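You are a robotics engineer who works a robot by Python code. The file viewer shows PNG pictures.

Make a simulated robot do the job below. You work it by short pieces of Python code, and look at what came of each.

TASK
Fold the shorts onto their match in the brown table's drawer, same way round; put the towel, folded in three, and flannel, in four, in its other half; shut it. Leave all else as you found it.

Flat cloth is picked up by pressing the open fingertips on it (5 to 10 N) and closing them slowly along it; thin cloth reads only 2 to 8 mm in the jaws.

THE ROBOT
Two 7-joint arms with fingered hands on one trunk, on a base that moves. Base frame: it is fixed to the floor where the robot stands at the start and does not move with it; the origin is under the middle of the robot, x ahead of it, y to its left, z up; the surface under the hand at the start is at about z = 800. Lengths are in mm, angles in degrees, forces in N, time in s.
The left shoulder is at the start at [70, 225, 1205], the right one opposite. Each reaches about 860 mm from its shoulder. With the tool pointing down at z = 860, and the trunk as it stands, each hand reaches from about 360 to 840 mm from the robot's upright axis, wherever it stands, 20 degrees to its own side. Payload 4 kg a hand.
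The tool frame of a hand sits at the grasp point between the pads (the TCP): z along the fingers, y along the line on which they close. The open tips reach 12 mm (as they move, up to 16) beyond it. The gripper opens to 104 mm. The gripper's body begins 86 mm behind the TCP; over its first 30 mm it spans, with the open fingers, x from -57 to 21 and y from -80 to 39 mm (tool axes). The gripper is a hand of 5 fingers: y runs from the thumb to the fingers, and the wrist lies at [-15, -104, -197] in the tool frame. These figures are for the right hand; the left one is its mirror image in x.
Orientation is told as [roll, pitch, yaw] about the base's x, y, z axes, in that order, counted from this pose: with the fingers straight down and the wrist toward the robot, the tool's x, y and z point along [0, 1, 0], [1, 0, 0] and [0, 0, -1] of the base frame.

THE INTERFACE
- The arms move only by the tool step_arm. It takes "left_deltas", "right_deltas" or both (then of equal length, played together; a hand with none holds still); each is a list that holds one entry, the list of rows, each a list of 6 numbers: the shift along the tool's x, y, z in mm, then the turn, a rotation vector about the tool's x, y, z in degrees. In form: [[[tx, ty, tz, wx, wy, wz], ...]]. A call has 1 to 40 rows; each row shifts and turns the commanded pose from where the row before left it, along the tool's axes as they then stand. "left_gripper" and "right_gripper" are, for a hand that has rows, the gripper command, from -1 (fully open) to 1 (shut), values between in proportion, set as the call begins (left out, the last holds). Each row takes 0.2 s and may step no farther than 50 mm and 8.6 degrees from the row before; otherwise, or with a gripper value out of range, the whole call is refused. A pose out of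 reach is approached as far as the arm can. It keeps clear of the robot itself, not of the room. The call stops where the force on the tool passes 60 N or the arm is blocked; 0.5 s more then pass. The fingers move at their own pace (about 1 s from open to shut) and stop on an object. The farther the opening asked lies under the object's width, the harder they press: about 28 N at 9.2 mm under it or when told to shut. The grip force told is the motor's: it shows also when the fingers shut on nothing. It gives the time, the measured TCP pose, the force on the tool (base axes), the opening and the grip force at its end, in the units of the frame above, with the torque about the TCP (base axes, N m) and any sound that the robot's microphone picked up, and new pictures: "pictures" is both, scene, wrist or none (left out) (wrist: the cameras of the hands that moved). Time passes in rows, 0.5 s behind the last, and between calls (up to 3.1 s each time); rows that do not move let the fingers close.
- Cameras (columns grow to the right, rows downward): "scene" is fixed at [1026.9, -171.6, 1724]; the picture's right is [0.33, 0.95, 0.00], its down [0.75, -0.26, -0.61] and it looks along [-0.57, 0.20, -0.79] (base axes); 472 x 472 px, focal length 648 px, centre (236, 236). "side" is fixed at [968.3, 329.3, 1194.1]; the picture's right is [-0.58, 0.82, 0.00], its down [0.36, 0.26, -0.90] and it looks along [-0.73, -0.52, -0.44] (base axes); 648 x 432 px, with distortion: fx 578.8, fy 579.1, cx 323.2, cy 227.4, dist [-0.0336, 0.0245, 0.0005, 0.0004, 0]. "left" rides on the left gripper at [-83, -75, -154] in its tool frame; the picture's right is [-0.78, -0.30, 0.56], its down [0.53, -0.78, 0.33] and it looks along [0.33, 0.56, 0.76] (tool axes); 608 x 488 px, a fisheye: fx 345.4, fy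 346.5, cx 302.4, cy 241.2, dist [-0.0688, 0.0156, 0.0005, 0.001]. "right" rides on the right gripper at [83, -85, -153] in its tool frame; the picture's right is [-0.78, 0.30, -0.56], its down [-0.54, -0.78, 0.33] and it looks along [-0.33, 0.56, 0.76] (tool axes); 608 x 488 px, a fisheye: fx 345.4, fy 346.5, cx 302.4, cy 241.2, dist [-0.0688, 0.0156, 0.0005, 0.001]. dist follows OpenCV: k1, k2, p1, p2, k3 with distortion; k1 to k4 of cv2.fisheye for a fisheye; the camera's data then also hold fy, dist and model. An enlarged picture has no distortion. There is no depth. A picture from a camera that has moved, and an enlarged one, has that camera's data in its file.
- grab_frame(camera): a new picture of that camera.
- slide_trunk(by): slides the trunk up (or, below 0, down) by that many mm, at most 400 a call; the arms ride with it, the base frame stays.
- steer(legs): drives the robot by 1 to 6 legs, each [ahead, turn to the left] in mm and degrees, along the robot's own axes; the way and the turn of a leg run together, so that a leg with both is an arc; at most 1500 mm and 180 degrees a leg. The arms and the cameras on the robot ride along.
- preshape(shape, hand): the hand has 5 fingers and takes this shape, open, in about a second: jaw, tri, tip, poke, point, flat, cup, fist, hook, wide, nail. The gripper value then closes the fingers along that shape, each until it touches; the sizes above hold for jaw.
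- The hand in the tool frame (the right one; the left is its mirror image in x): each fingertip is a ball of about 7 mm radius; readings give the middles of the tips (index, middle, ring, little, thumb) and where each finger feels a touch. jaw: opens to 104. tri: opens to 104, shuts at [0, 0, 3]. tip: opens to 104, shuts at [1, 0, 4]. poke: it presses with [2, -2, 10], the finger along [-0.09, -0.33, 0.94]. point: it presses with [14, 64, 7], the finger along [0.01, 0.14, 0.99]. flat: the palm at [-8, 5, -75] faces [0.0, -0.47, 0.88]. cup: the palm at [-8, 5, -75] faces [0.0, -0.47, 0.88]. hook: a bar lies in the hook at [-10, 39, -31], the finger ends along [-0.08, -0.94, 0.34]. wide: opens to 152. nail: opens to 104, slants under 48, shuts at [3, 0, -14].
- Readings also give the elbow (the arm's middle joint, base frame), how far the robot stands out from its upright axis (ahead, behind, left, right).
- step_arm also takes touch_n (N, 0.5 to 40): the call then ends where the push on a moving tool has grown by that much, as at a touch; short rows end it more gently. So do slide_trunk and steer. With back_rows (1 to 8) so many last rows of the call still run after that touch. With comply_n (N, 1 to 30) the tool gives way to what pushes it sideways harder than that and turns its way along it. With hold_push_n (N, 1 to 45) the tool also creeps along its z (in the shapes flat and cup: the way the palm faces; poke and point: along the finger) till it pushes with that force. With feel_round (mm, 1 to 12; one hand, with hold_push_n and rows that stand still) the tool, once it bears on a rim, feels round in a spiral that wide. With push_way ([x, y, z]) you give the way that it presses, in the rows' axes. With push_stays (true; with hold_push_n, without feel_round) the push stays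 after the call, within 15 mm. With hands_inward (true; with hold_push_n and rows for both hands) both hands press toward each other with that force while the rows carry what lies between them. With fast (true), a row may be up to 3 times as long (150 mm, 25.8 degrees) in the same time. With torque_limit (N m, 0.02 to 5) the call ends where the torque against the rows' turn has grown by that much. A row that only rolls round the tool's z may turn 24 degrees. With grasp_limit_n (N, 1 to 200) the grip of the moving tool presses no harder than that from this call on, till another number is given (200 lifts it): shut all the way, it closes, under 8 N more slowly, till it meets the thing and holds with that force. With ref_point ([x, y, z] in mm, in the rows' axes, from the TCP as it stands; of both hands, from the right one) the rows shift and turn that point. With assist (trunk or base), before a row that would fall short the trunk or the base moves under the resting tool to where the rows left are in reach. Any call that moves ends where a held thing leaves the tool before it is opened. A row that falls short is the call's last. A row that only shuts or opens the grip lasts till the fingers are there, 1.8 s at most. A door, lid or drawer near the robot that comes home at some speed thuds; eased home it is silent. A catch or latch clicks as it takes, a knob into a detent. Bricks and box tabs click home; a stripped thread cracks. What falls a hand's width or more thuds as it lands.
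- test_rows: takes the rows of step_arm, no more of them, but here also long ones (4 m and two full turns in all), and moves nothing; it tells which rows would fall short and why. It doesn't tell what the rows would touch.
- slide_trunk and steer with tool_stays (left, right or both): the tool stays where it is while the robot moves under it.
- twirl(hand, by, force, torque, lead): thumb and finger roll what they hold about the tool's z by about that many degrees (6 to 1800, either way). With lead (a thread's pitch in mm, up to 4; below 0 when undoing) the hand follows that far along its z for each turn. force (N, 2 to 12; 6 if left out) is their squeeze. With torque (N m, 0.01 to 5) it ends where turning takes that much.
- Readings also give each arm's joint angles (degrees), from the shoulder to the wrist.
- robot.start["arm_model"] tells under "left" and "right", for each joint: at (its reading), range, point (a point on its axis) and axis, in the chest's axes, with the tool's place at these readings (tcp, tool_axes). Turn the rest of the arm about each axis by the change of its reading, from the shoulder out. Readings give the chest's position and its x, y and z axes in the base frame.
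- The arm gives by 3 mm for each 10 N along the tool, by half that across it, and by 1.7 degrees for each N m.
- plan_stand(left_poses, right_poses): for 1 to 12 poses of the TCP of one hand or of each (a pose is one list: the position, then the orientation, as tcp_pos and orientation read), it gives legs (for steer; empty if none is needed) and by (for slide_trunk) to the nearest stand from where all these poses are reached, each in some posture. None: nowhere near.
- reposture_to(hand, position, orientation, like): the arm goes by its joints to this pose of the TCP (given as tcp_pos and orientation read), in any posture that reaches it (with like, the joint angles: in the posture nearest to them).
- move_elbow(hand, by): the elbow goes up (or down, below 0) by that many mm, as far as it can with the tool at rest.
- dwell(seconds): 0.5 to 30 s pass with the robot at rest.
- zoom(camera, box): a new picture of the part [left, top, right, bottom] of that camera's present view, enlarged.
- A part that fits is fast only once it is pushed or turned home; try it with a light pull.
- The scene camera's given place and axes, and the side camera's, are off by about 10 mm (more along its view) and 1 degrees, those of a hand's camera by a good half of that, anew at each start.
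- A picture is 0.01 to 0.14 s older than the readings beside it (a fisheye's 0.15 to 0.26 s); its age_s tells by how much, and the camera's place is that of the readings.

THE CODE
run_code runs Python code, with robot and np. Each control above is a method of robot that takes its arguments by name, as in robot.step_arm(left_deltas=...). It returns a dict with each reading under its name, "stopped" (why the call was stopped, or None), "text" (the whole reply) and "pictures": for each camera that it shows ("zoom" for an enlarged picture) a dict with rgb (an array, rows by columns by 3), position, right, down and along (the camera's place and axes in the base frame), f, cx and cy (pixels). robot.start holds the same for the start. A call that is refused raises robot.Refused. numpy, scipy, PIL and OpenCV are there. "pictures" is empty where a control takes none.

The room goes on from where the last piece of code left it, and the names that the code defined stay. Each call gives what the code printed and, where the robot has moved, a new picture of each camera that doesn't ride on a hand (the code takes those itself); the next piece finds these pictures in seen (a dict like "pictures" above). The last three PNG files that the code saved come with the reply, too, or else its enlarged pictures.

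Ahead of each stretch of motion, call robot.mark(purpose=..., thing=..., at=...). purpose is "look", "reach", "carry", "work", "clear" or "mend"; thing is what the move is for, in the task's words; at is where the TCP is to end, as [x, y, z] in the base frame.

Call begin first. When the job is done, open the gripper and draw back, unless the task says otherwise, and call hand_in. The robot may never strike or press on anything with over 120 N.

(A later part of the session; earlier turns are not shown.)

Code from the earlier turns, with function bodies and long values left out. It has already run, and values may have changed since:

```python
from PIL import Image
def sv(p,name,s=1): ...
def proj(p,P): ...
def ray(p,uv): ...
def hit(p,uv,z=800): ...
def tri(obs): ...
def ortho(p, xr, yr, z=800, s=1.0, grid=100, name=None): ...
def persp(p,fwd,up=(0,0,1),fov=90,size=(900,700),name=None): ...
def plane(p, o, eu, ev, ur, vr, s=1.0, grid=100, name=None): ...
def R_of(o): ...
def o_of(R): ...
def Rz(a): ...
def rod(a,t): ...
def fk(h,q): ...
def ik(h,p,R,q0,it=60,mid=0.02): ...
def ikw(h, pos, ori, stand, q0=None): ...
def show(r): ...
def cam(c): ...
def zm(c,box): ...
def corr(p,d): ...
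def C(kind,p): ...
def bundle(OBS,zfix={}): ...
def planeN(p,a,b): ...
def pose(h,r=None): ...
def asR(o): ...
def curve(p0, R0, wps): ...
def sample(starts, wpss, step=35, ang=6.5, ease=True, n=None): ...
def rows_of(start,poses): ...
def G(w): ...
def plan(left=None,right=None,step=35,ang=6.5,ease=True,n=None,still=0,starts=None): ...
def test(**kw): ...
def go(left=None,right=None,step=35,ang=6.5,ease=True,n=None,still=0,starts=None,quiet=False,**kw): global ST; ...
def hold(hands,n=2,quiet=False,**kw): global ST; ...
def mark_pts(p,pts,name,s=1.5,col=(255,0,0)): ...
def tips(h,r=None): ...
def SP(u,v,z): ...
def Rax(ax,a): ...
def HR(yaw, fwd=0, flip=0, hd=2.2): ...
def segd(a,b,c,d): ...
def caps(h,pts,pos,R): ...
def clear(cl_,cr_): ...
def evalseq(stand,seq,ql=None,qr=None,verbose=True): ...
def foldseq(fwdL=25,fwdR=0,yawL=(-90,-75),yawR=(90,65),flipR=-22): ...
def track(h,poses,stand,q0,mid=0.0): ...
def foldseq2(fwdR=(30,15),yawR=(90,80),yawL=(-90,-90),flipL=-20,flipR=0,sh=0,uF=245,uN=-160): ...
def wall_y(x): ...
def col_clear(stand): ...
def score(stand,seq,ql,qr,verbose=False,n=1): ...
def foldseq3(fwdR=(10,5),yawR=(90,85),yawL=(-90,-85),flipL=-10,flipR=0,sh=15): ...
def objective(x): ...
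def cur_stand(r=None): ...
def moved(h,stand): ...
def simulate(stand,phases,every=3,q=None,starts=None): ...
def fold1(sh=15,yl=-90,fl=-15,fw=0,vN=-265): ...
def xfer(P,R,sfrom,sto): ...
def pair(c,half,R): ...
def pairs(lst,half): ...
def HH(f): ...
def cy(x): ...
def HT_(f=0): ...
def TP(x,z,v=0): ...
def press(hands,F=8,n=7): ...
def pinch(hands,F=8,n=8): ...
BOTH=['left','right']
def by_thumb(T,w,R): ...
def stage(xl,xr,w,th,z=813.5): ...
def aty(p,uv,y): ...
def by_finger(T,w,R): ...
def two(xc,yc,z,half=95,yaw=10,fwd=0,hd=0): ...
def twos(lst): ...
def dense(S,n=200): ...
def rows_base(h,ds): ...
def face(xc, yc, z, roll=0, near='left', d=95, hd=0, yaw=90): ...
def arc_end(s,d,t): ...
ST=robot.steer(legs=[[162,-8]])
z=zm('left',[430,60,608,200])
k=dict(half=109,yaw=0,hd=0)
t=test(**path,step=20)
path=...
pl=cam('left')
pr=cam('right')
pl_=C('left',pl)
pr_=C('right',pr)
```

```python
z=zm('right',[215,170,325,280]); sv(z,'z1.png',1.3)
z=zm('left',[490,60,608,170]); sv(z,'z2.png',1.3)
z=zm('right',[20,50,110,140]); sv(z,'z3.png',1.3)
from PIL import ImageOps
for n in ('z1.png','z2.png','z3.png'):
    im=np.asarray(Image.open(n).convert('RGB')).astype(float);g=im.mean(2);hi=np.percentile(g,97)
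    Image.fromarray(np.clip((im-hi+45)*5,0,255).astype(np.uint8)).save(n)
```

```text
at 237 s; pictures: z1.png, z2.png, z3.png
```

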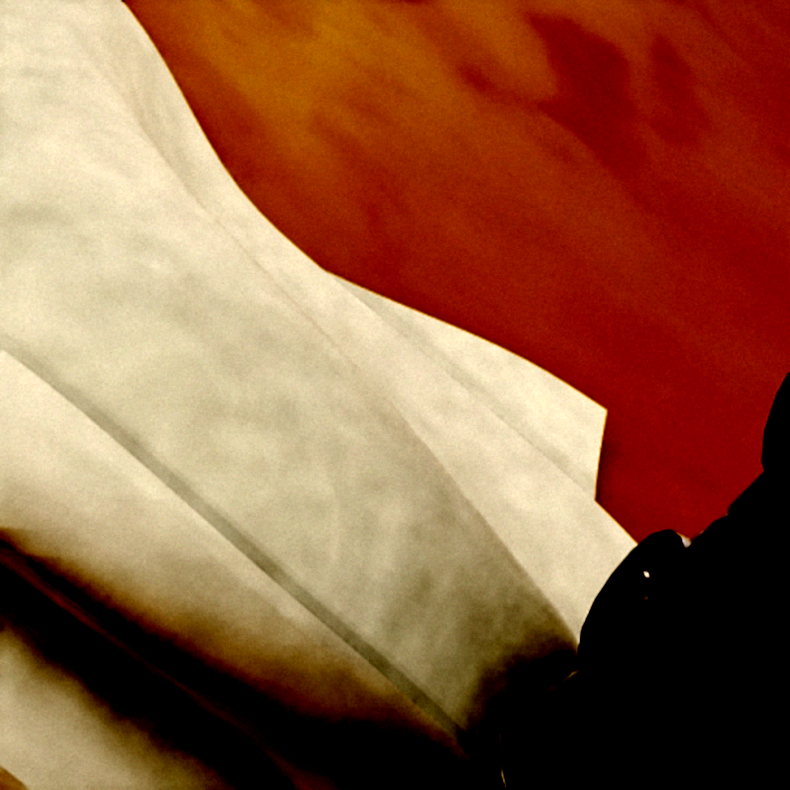

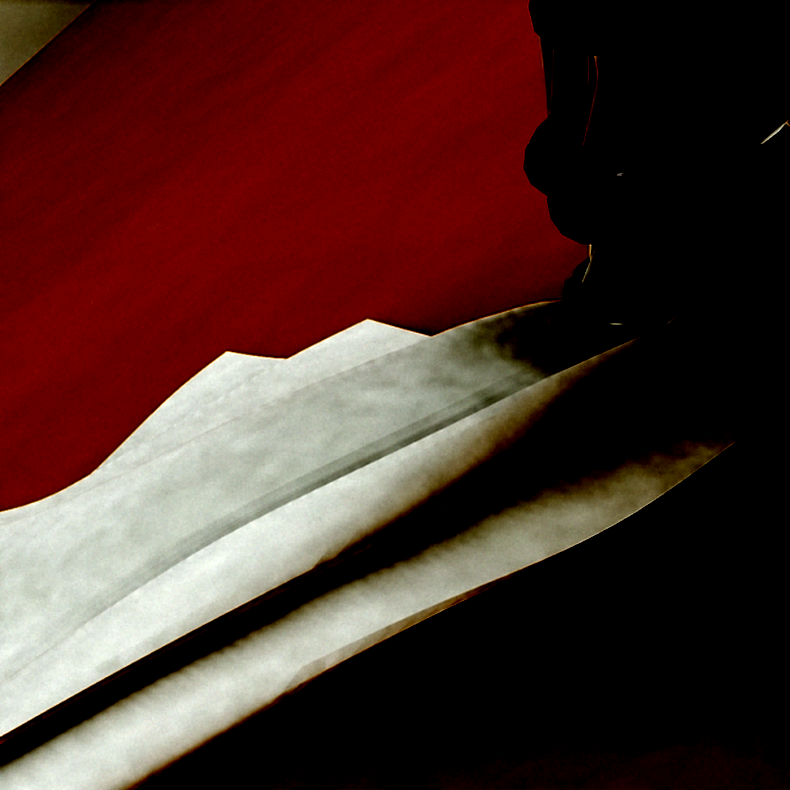

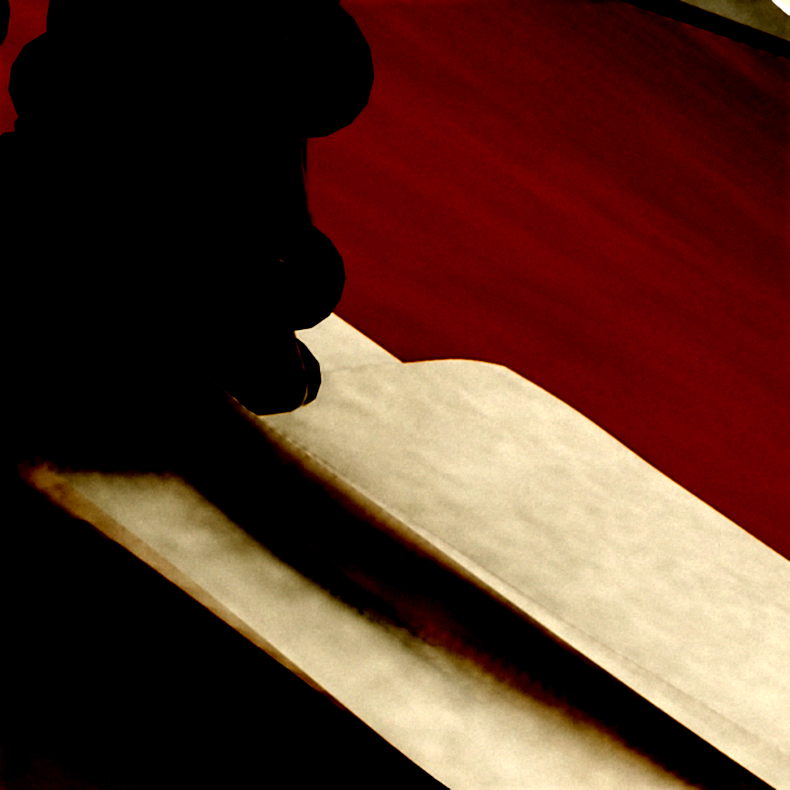

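```python
def lr(L,Rx,Rz_,fwd,dist=217.5):
    L=np.array(L,float);dy=np.sqrt(dist**2-(Rx-L[0])**2-(Rz_-L[2])**2)
    hd=np.degrees(np.arctan2(Rx-L[0],dy))*.7;R=HR(0,fwd,0,hd)
    return (L,R),(np.array([Rx,L[1]-dy,Rz_]),R)
up=[lr([305,888,882],325,892,18),lr([340,890,914],372,936,13),lr([352,891,923],394,945,12)]
dn=[lr([346,891,915],390,930,13),lr([315,890,893],352,903,18),lr([275,888,858],302,862,26),lr([237,887,829],260,829,33)]
t=test(**twos(up+dn),step=20)
if 'every row is in reach' in t['text']:
    robot.mark(purpose='mend',thing='flannel',at=[260,671,829])
    go(**twos(up),step=20,quiet=True)
    go(**twos(dn),step=16)
    pl=cam('left'); pr=cam('right')
    pl_=C('left',pl); pr_=C('right',pr)
    a=ortho(pl_,(200,430),(600,960),z=804,s=2.4,grid=25,name='o1.png');b=ortho(pr_,(200,430),(600,960),z=804,s=2.4,grid=25,name='o2.png')
    sv(pr,'r.png',2)
```

```text
19 rows: every row is in reach
left fingertips at the last pose, as now bent (base frame): [[244.0, 882.0, 827.0], [240.0, 897.0, 827.0], [235.0, 914.0, 829.0], [229.0, 929.0, 840.0], [233.0, 886.0, 822.0]]
right fingertips at the last pose, as now bent (base frame): [[261.0, 677.0, 826.0], [267.0, 665.0, 827.0], [262.0, 644.0, 829.0], [257.0, 629.0, 840.0], [254.0, 668.0, 821.0]]
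stopped: None t 243.4 base [-197.5, 847.3, -4.5] chest [-195.5, 849.5, 1203.6]
left [236.9, 887.2, 829.6] [0.2, -32.8, 4.3] F [1.2, -0.8, 0.3] w 0.0 ff 28.3 q [50.8, 25.8, -109.9, 120.2, -24.5, -109.1, 108.1] el [133.0, 1176.0, 1005.0]
right [259.1, 671.3, 828.7] [0.4, -32.9, 4.2] F [1.2, 0.5, 0.8] w 0.0 ff 28.1 q [-4.5, 37.0, -38.4, 123.3, -31.2, -45.7, 62.3] el [-164.0, 432.0, 932.0]
  > left joints allow a turn about the tool's z of: [120.0, -80.0]
  > right joints allow a turn about the tool's z of: [70.0, -100.0]
at 244 s; pictures: scene, side, o1.png, o2.png, r.png
```

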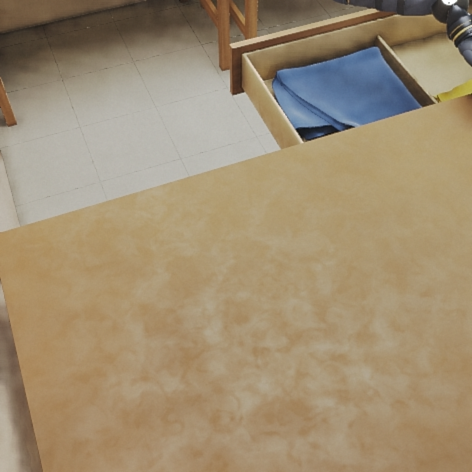

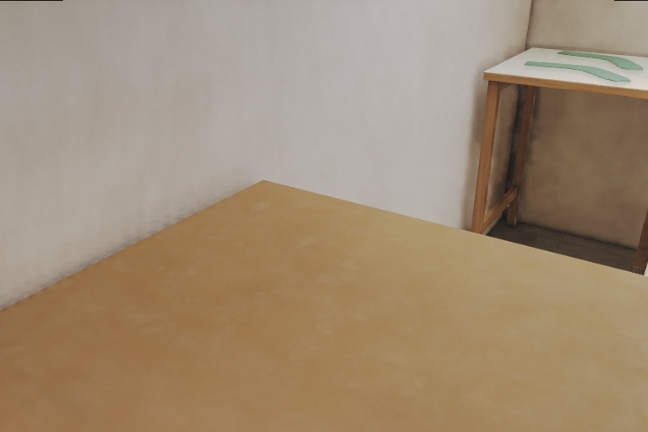

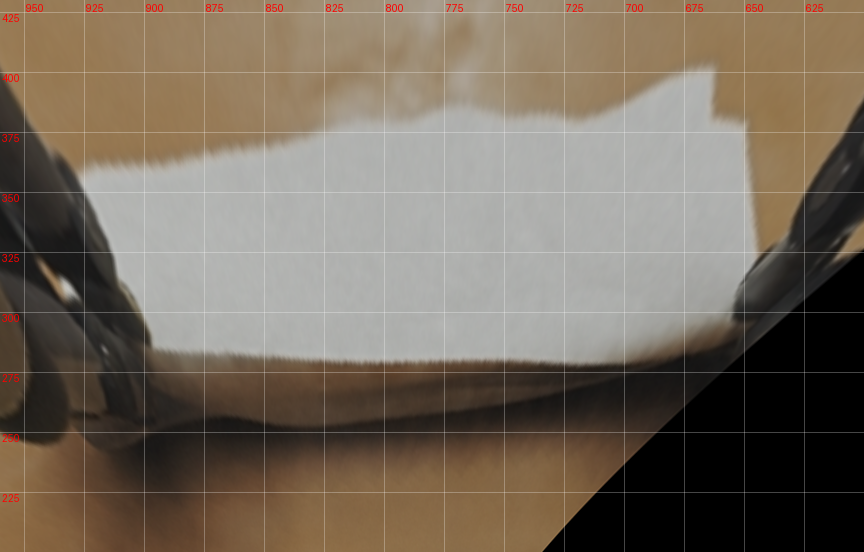

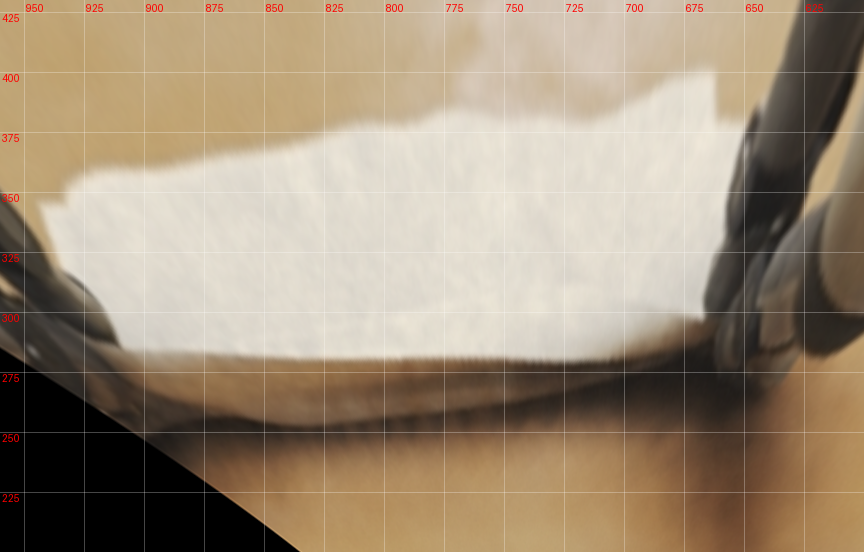

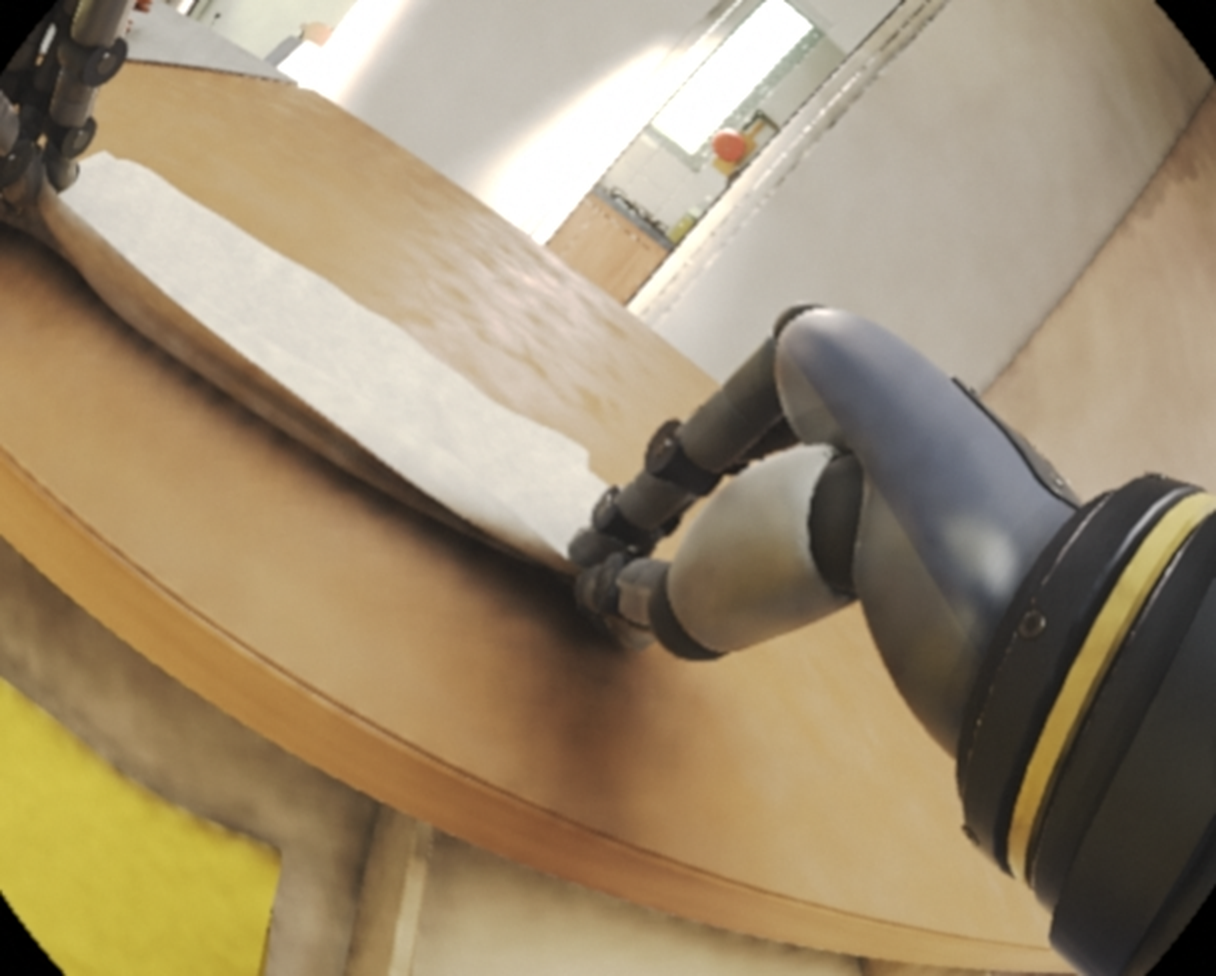

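```python
show(ST)
pL=pose('left');pR=pose('right')
rel=dict(left=[(pL[0]+[-14,0,2],pL[1]),(pL[0]+[-20,0,25],pL[1]),(np.array([240,885,880.]),HR(-25,15,0,5)),(np.array([258,850,885.]),HR(-60,0,0,5))],
         right=[(pR[0]+[-14,0,2],pR[1]),(pR[0]+[-20,0,25],pR[1]),(np.array([285,675,880.]),HR(25,15,0,5)),(np.array([345,725,885.]),HR(60,0,0,5))])
t=test(**rel,step=25)
F1=face(305,792,850,near='left',d=104,hd=6);F2=face(305,792,814,near='left',d=104,hd=6)
full=dict(left=rel['left']+[F1[0],F2[0]],right=rel['right']+[F1[1],F2[1]])
t=test(**full,step=30,ang=8)
_=simulate(cur_stand(),[('rel',rel),('face',twos([F1,F2]))])
```

```text
stopped: None t 243.4 base [-197.5, 847.3, -4.5] chest [-195.5, 849.5, 1203.6]
left [236.9, 887.2, 829.6] [0.2, -32.8, 4.3] F [1.2, -0.8, 0.3] w 0.0 ff 28.3 q [50.8, 25.8, -109.9, 120.2, -24.5, -109.1, 108.1] el [133.0, 1176.0, 1005.0]
right [259.1, 671.3, 828.7] [0.4, -32.9, 4.2] F [1.2, 0.5, 0.8] w 0.0 ff 28.1 q [-4.5, 37.0, -38.4, 123.3, -31.2, -45.7, 62.3] el [-164.0, 432.0, 932.0]
  > left joints allow a turn about the tool's z of: [120.0, -80.0]
  > right joints allow a turn about the tool's z of: [70.0, -100.0]
14 rows: every row is in reach
left fingertips at the last pose, as now bent (base frame): [[256.0, 843.0, 879.0], [269.0, 856.0, 881.0], [280.0, 866.0, 884.0], [294.0, 873.0, 897.0], [254.0, 854.0, 882.0]]
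right fingertips at the last pose, as now bent (base frame): [[339.0, 726.0, 882.0], [352.0, 725.0, 880.0], [370.0, 713.0, 885.0], [384.0, 707.0, 897.0], [343.0, 714.0, 882.0]]
17 rows: every row is in reach
left fingertips at the last pose, as now bent (base frame): [[248.0, 781.0, 809.0], [266.0, 787.0, 811.0], [280.0, 789.0, 814.0], [296.0, 789.0, 826.0], [252.0, 793.0, 812.0]]
right fingertips at the last pose, as now bent (base frame): [[352.0, 795.0, 811.0], [363.0, 801.0, 809.0], [384.0, 799.0, 814.0], [399.0, 802.0, 826.0], [360.0, 787.0, 811.0]]
rel gap 12 wall 669
    left err 0 q [  83.   39. -105.  118.   49.  -46.   45.] margin [ 87.  48.  36.  11. 115.   1.  64.] elbow [ 171. 1241. 1166.] min ez 1001
    right err 0 q [ 56.  35. -62.  92.  77. -63. -24.] margin [ 59.  58.  85.  12.  87.  52. 109.] elbow [  78.  425. 1054.] min ez 936
face gap 13 wall 736
    left err 0 q [  82.   24. -115.   98.   79.  -27.   -2.] margin [ 84.  47.  32.  27.  83.  71. 131.] elbow [ 204. 1164. 1152.] min ez 1152
    right err 0 q [ 57.  16. -65.  64.  89. -70. -66.] margin [110.  39.  82.  55.  74.  43. 106.] elbow [ 125.  524. 1036.] min ez 1036
at 244 s; pictures: scene, side
```

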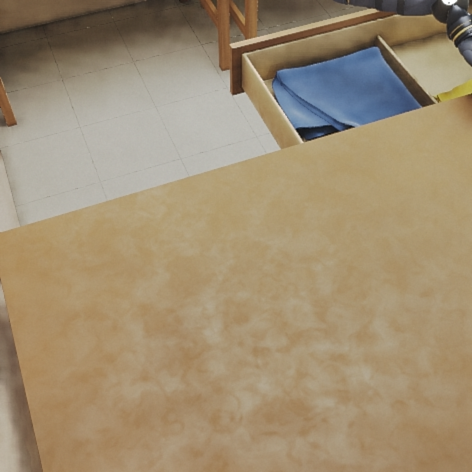

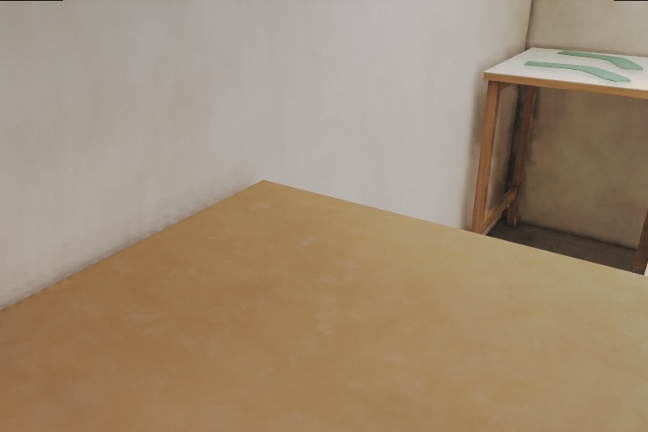

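```python
robot.mark(purpose='clear',thing='flannel',at=[240,885,880])
hold(BOTH,2,left_gripper=G(30),right_gripper=G(30),quiet=True)
go(left=rel['left'][:3],right=rel['right'][:3],step=20)
pl=cam('left'); pr=cam('right')
pl_=C('left',pl); pr_=C('right',pr)
a=ortho(pl_,(190,430),(600,970),z=804,s=2.4,grid=25,name='o1.png');b=ortho(pr_,(190,430),(600,970),z=804,s=2.4,grid=25,name='o2.png')
sv(pr,'r.png',2)
```

```text
stopped: None t 247.2 base [-197.6, 847.3, -4.5] chest [-195.4, 849.6, 1203.9]
left [239.9, 885.1, 880.3] [6.4, -13.7, -20.6] F [-3.5, -0.3, 0.4] w 30.4 ff 0.0 q [55.7, 38.4, -91.6, 132.8, 3.8, -87.0, 77.5] el [130.0, 1239.0, 1051.0]
right [285.0, 674.8, 880.4] [-6.8, -13.6, 30.7] F [1.6, 0.3, 0.2] w 29.6 ff 0.0 q [28.6, 49.7, -49.7, 124.2, 26.0, -55.1, 28.0] el [-44.0, 369.0, 1013.0]
  > left joints allow a turn about the tool's z of: [80.0, -70.0]
  > right joints allow a turn about the tool's z of: [110.0, -230.0]
at 247 s; pictures: scene, side, o1.png, o2.png, r.png
```

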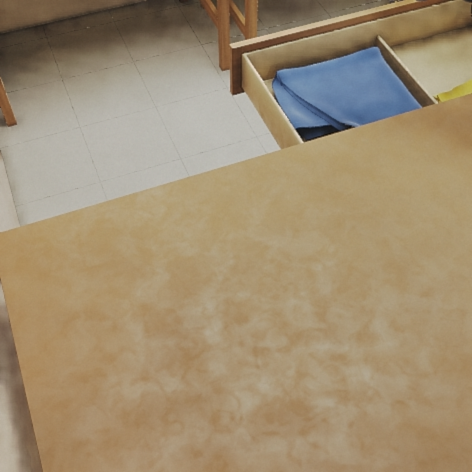

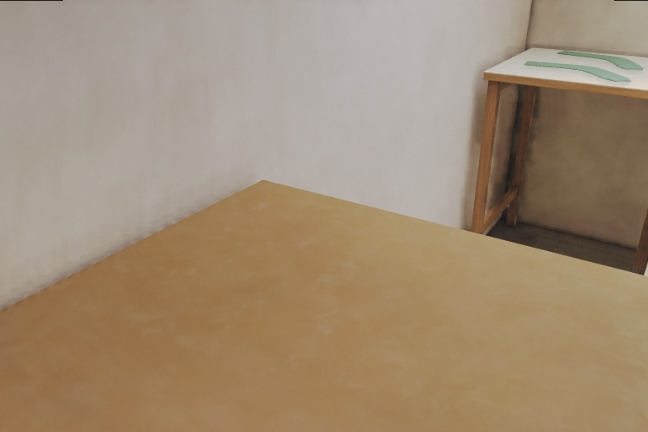

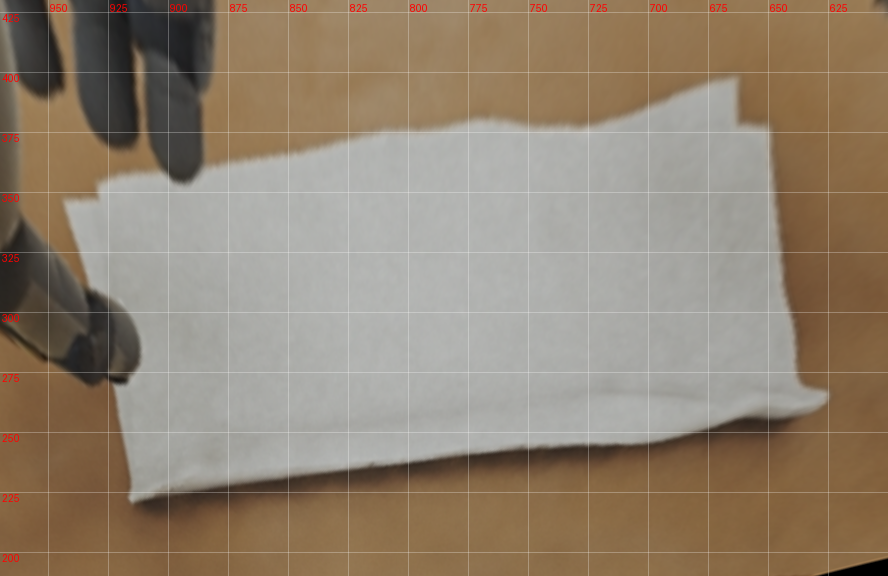

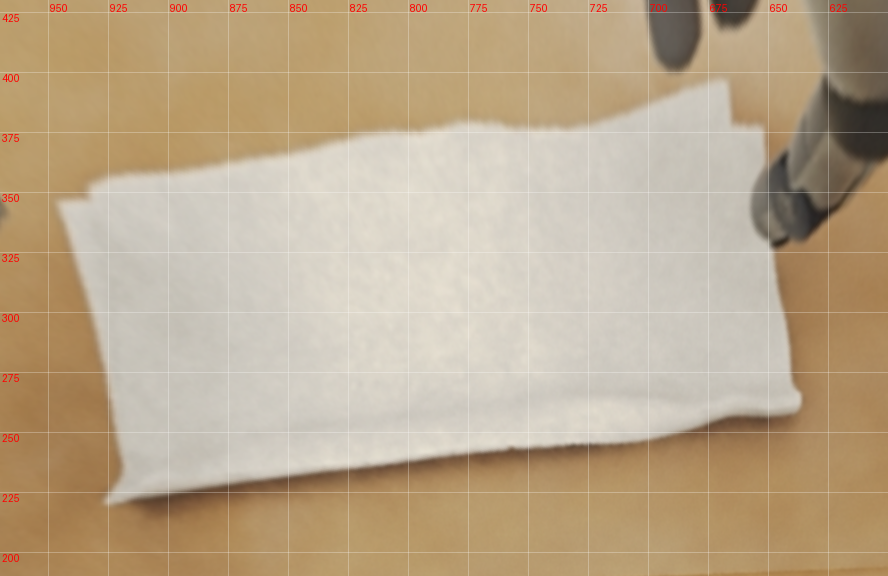

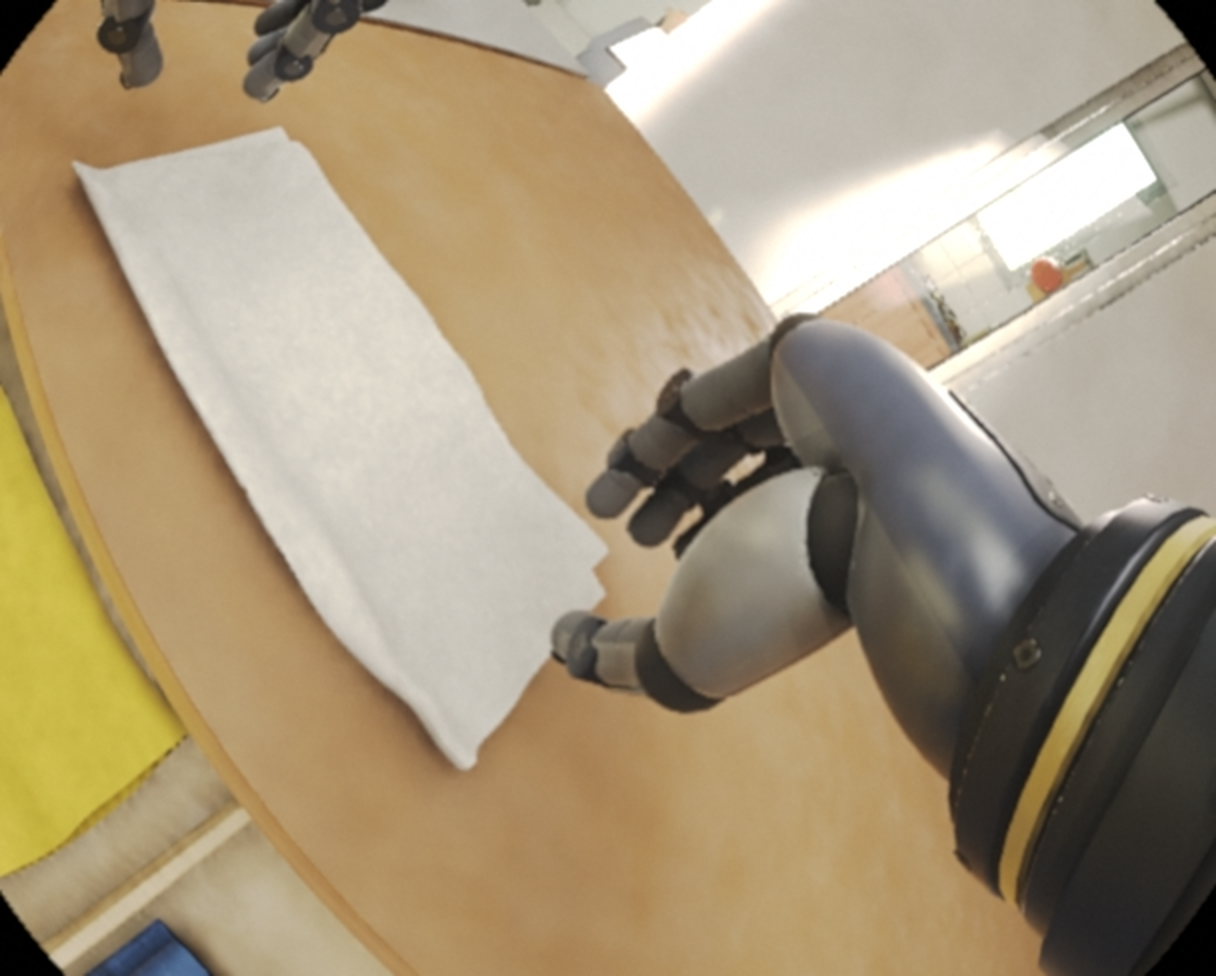

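```python
D2=101;HD2=8.2
fc=lambda z,**kw: face(305.8,787.8,z,near='left',d=D2,hd=HD2,**kw)
path=dict(left=[(np.array([252,845,880.]),HR(-58,0,0,6)),fc(850)[0],fc(819)[0]],right=[(np.array([345,730,880.]),HR(60,0,0,6)),fc(850)[1],fc(819)[1]])
t=test(**path,step=25,ang=7.5)
if 'every row is in reach' in t['text']:
    robot.mark(purpose='reach',thing='flannel',at=[256,781,814])
    go(**path,step=25,ang=7.5,left_gripper=G(42),right_gripper=G(42))
    if not ST['stopped']:
        press(BOTH,F=8,n=6)
        print(tips('left'),tips('right'))
        pinch(BOTH,F=8,n=7)
    pl=cam('left'); pr=cam('right')
    sv(pl,'l.png',2); sv(pr,'r.png',2)
```

```text
13 rows: every row is in reach
left fingertips at the last pose, as now bent (base frame): [[253.0, 758.0, 815.0], [270.0, 759.0, 816.0], [286.0, 762.0, 819.0], [302.0, 763.0, 831.0], [253.0, 803.0, 816.0]]
right fingertips at the last pose, as now bent (base frame): [[347.0, 816.0, 815.0], [364.0, 819.0, 815.0], [379.0, 822.0, 818.0], [395.0, 826.0, 831.0], [359.0, 772.0, 816.0]]
stopped: None t 250.1 base [-197.5, 847.3, -4.5] chest [-195.3, 849.4, 1204.6]
left [255.9, 780.0, 818.8] [0.3, 0.0, -82.1] F [-1.2, 1.0, 0.2] w 41.7 ff 0.0 q [72.6, 26.5, -101.7, 98.6, 71.5, -36.7, -1.5] el [190.0, 1175.0, 1110.0]
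right [355.9, 795.1, 818.7] [0.2, -0.2, 98.2] F [2.6, 0.7, -0.5] w 41.0 ff 0.1 q [56.9, 15.6, -63.6, 62.8, 89.0, -72.7, -68.4] el [125.0, 527.0, 1036.0]
  > left joints allow a turn about the tool's z of: [80.0, -160.0]
  > right joints allow a turn about the tool's z of: [90.0, -50.0]
pressed [([255.4, 779.4, 812.9], [0.2, 3.3, 7.6]), ([355.5, 795.6, 813.0], [1.4, 0.8, 7.9])]
[[253.2 751.8 809.1]
 [271.  753.  809.5]
 [286.1 754.5 812.7]
 [302.6 756.  825.8]
 [250.9 809.5 809.6]] [[345.6 822.3 809.6]
 [362.6 824.6 809.3]
 [378.5 827.1 811.8]
 [394.1 832.4 825.1]
 [360.2 767.7 809.8]]
pinched [([255.3, 779.8, 813.8], 0.0, 1.7), ([355.2, 796.1, 814.1], 0.0, 0.0)]
at 254 s; pictures: scene, side, l.png, r.png
```

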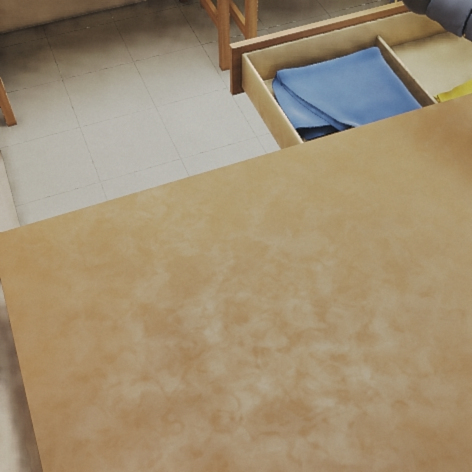

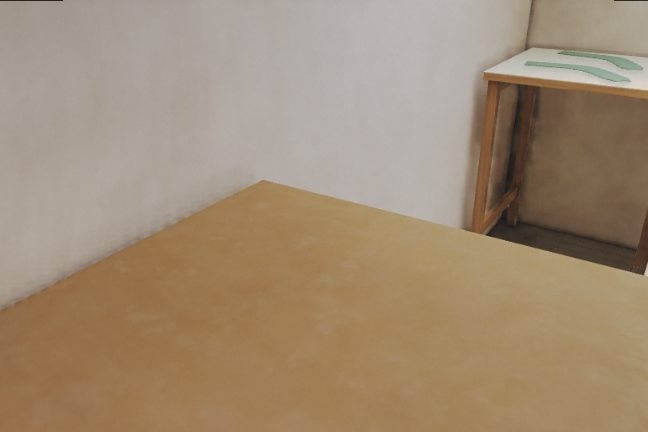

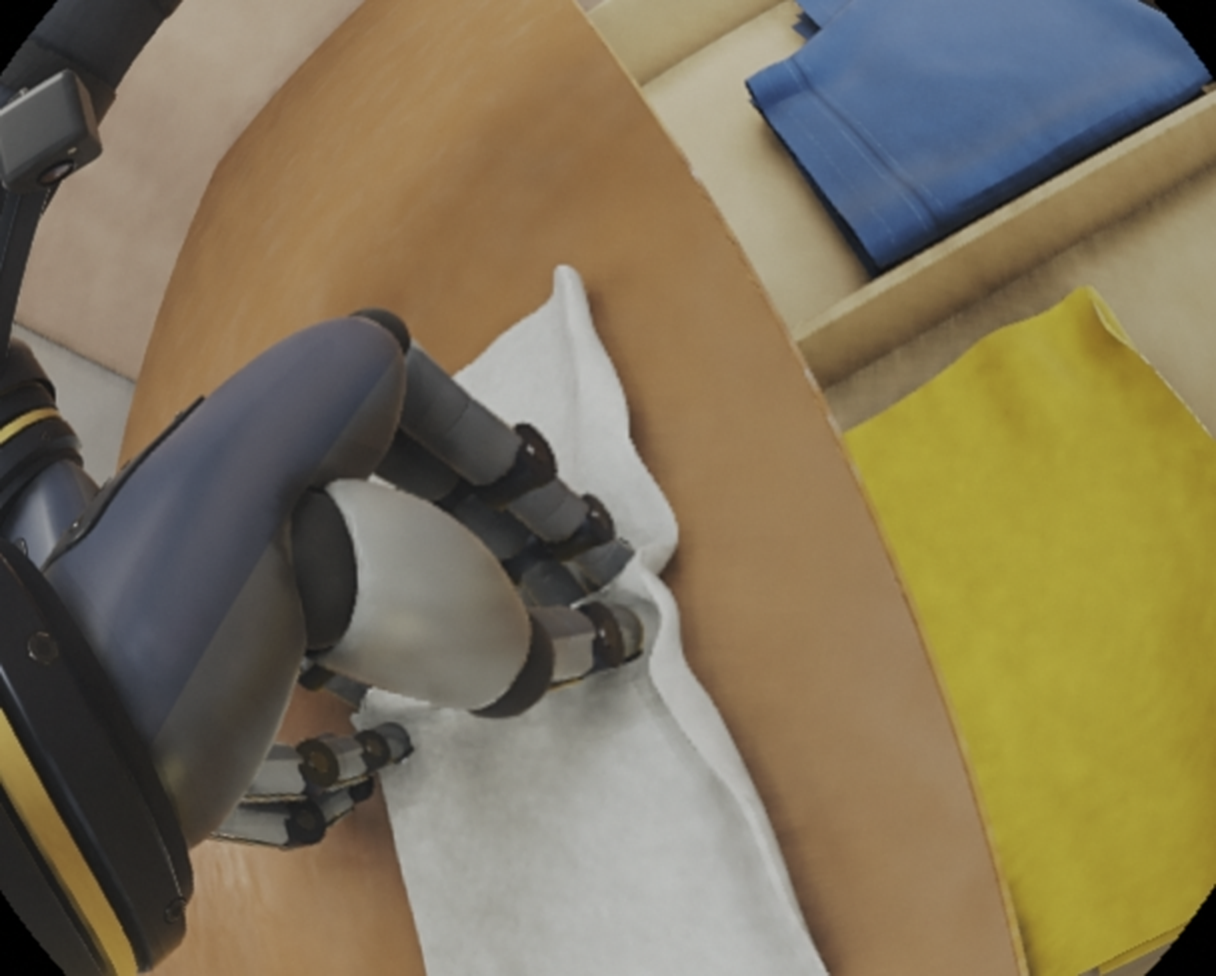

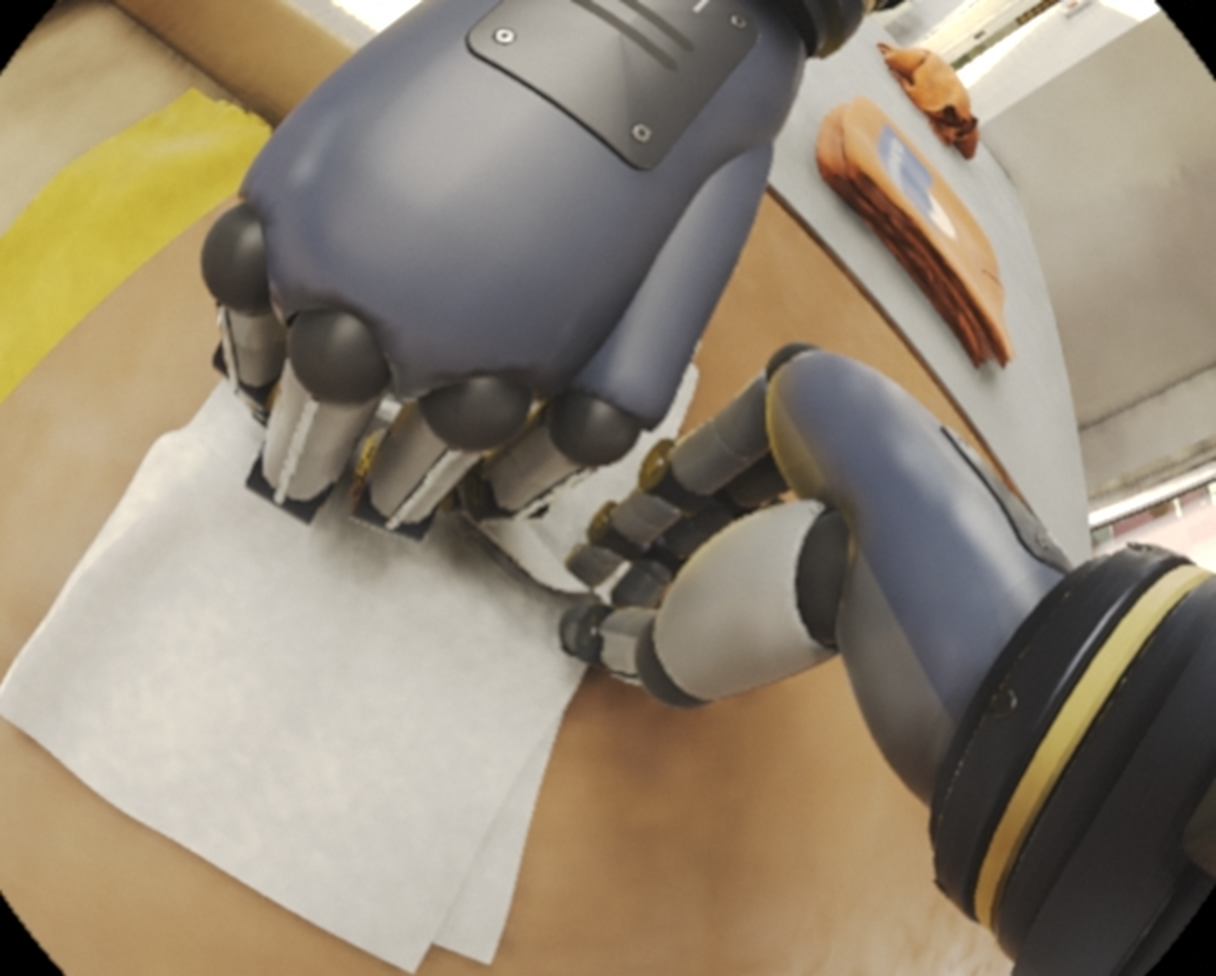

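```python
hold(BOTH,1,hold_push_n=6,grasp_limit_n=200,left_gripper=1,right_gripper=1,quiet=True)
print([(ST[h+'_width'],ST[h+'_finger_force']) for h in BOTH])
robot.mark(purpose='work',thing='flannel',at=[256,781,875])
go(**twos([fc(875)]),step=16)
pl=cam('left'); pr=cam('right')
sv(pl,'l.png',2); sv(pr,'r.png',2)
```

```text
[(0.0, 27.7), (0.0, 27.9)]
stopped: None t 256.9 base [-197.6, 847.3, -4.5] chest [-195.4, 849.6, 1204.5]
left [256.0, 781.4, 871.1] [-0.3, 0.3, -81.7] F [2.2, 1.2, -2.6] w 0.0 ff 27.7 q [77.0, 28.2, -98.3, 103.0, 75.7, -42.0, -0.1] el [194.0, 1183.0, 1134.0]
right [356.3, 792.8, 870.0] [0.4, 0.3, 98.1] F [-2.4, 2.8, -1.8] w 0.0 ff 28.1 q [60.1, 17.4, -61.8, 68.2, 89.3, -77.0, -62.7] el [131.0, 516.0, 1053.0]
  > left joints allow a turn about the tool's z of: [80.0, -160.0]
  > right joints allow a turn about the tool's z of: [90.0, -60.0]
at 257 s; pictures: scene, side, l.png, r.png
```

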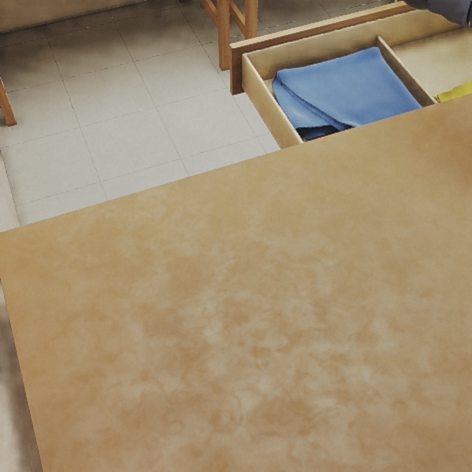

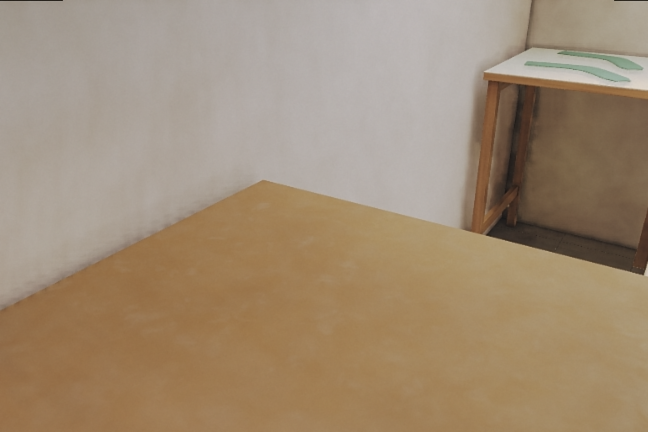

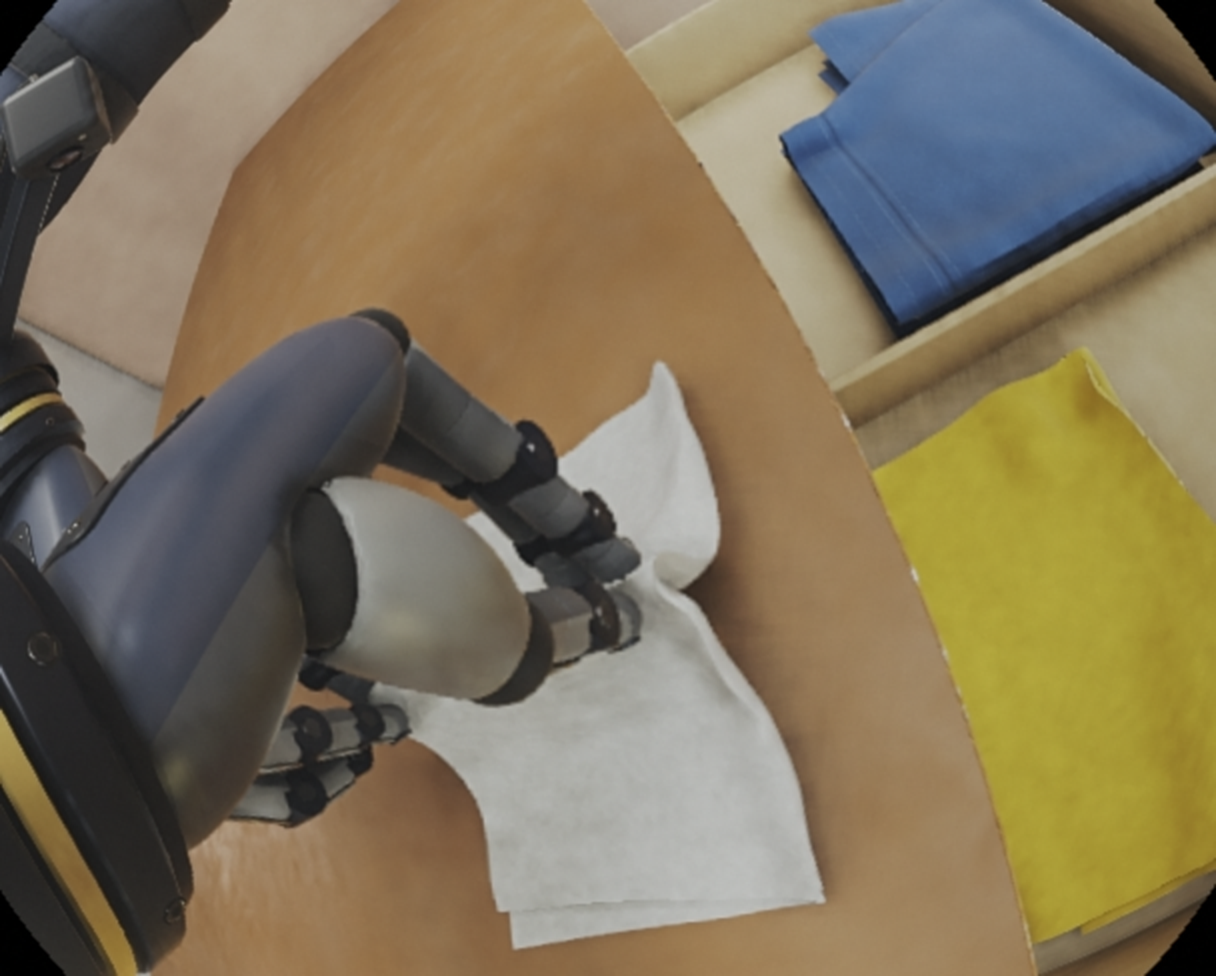

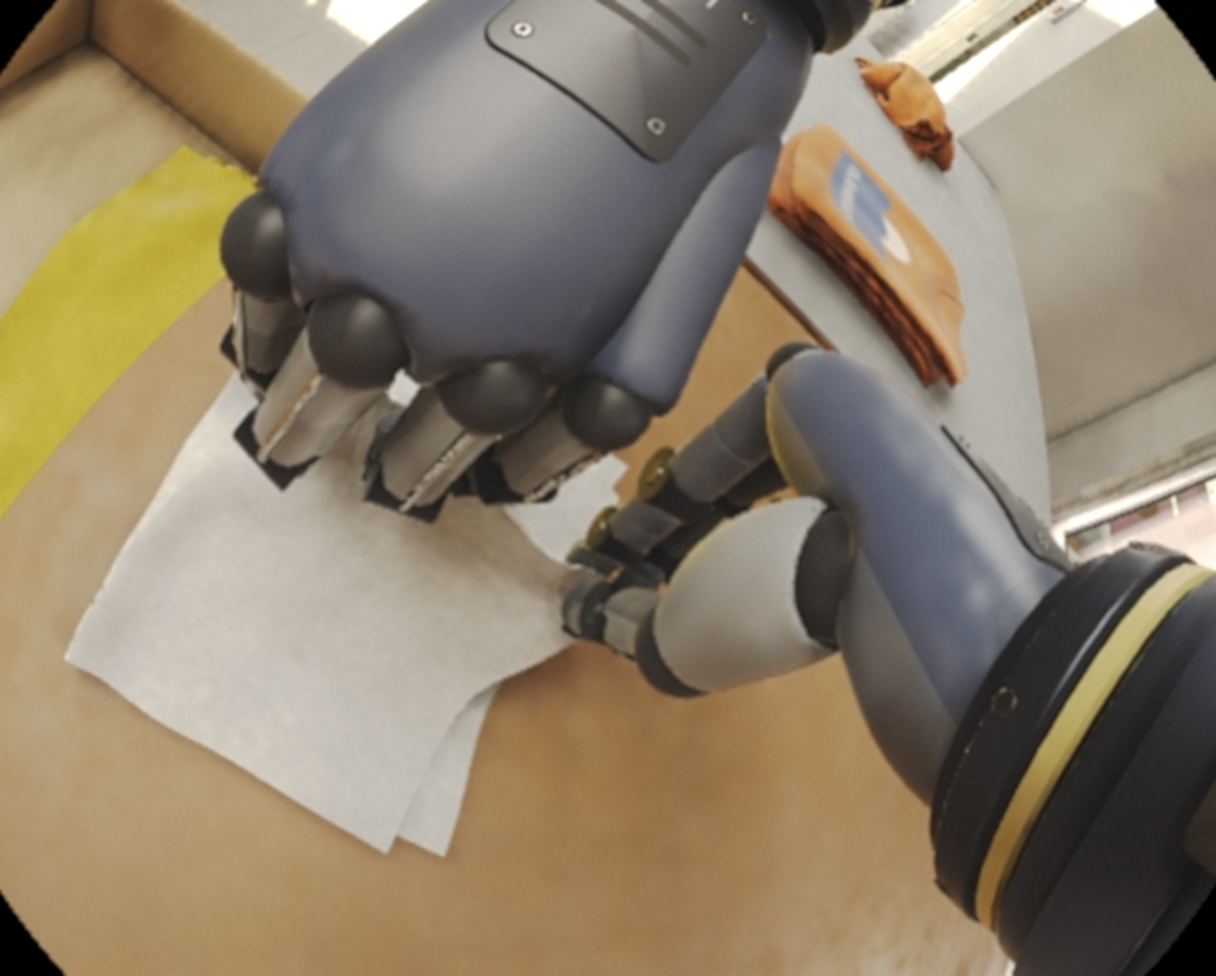

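```python
pl_=C('left',pl); pr_=C('right',pr)
Lp=(tips('left')[0]+tips('left')[1]+2*tips('left')[4])/4;Rp=(tips('right')[0]+tips('right')[1]+2*tips('right')[4])/4
print(Lp,Rp)
u=np.array([np.cos(np.radians(HD2)),np.sin(np.radians(HD2)),0]);v=np.array([-u[1],u[0],0]);c0=np.array([305.8,787.8,0])
def uvw(P): d=np.array(P)-c0; return np.round([d@u,d@v],0)
print('pinch',uvw(Lp),uvw(Rp))
for nm,p,uv,z in (('+y fold end',pl_,(823,902),808),('+y top',pl_,(498,910),804),('+y bot',pl_,(514,948),802),('-y fold end',pr_,(66,657),808),('-y top',pr_,(387,852),804),('-y bot',pr_,(445,855),802)):
    print(nm,uvw(hit(p,np.array(uv)/2,z)))
print('front wall',[hit(pr_,np.array(uv)/2,655).round(0) for uv in ((90,50),(0,95))])
print('towel near corners',hit(pl_,(1085/2,348/2),668).round(0),hit(pr_,(187/2,146/2),668).round(0))
```

```text
[255.2 784.7 866.7] [356.7 789.6 866.4]
pinch [-51.   4.] [51. -5.]
+y fold end [-55. 104.]
+y top [77. 71.]
+y bot [77. 90.]
-y fold end [-79. -94.]
-y top [ 45. -97.]
-y bot [ 66. -90.]
front wall [array([-177.,  975.,  655.]), array([-184.,  884.,  655.])]
towel near corners [ 43. 686. 668.] [  8. 960. 668.]
at 257 s; pictures: none, as the robot has not moved
```

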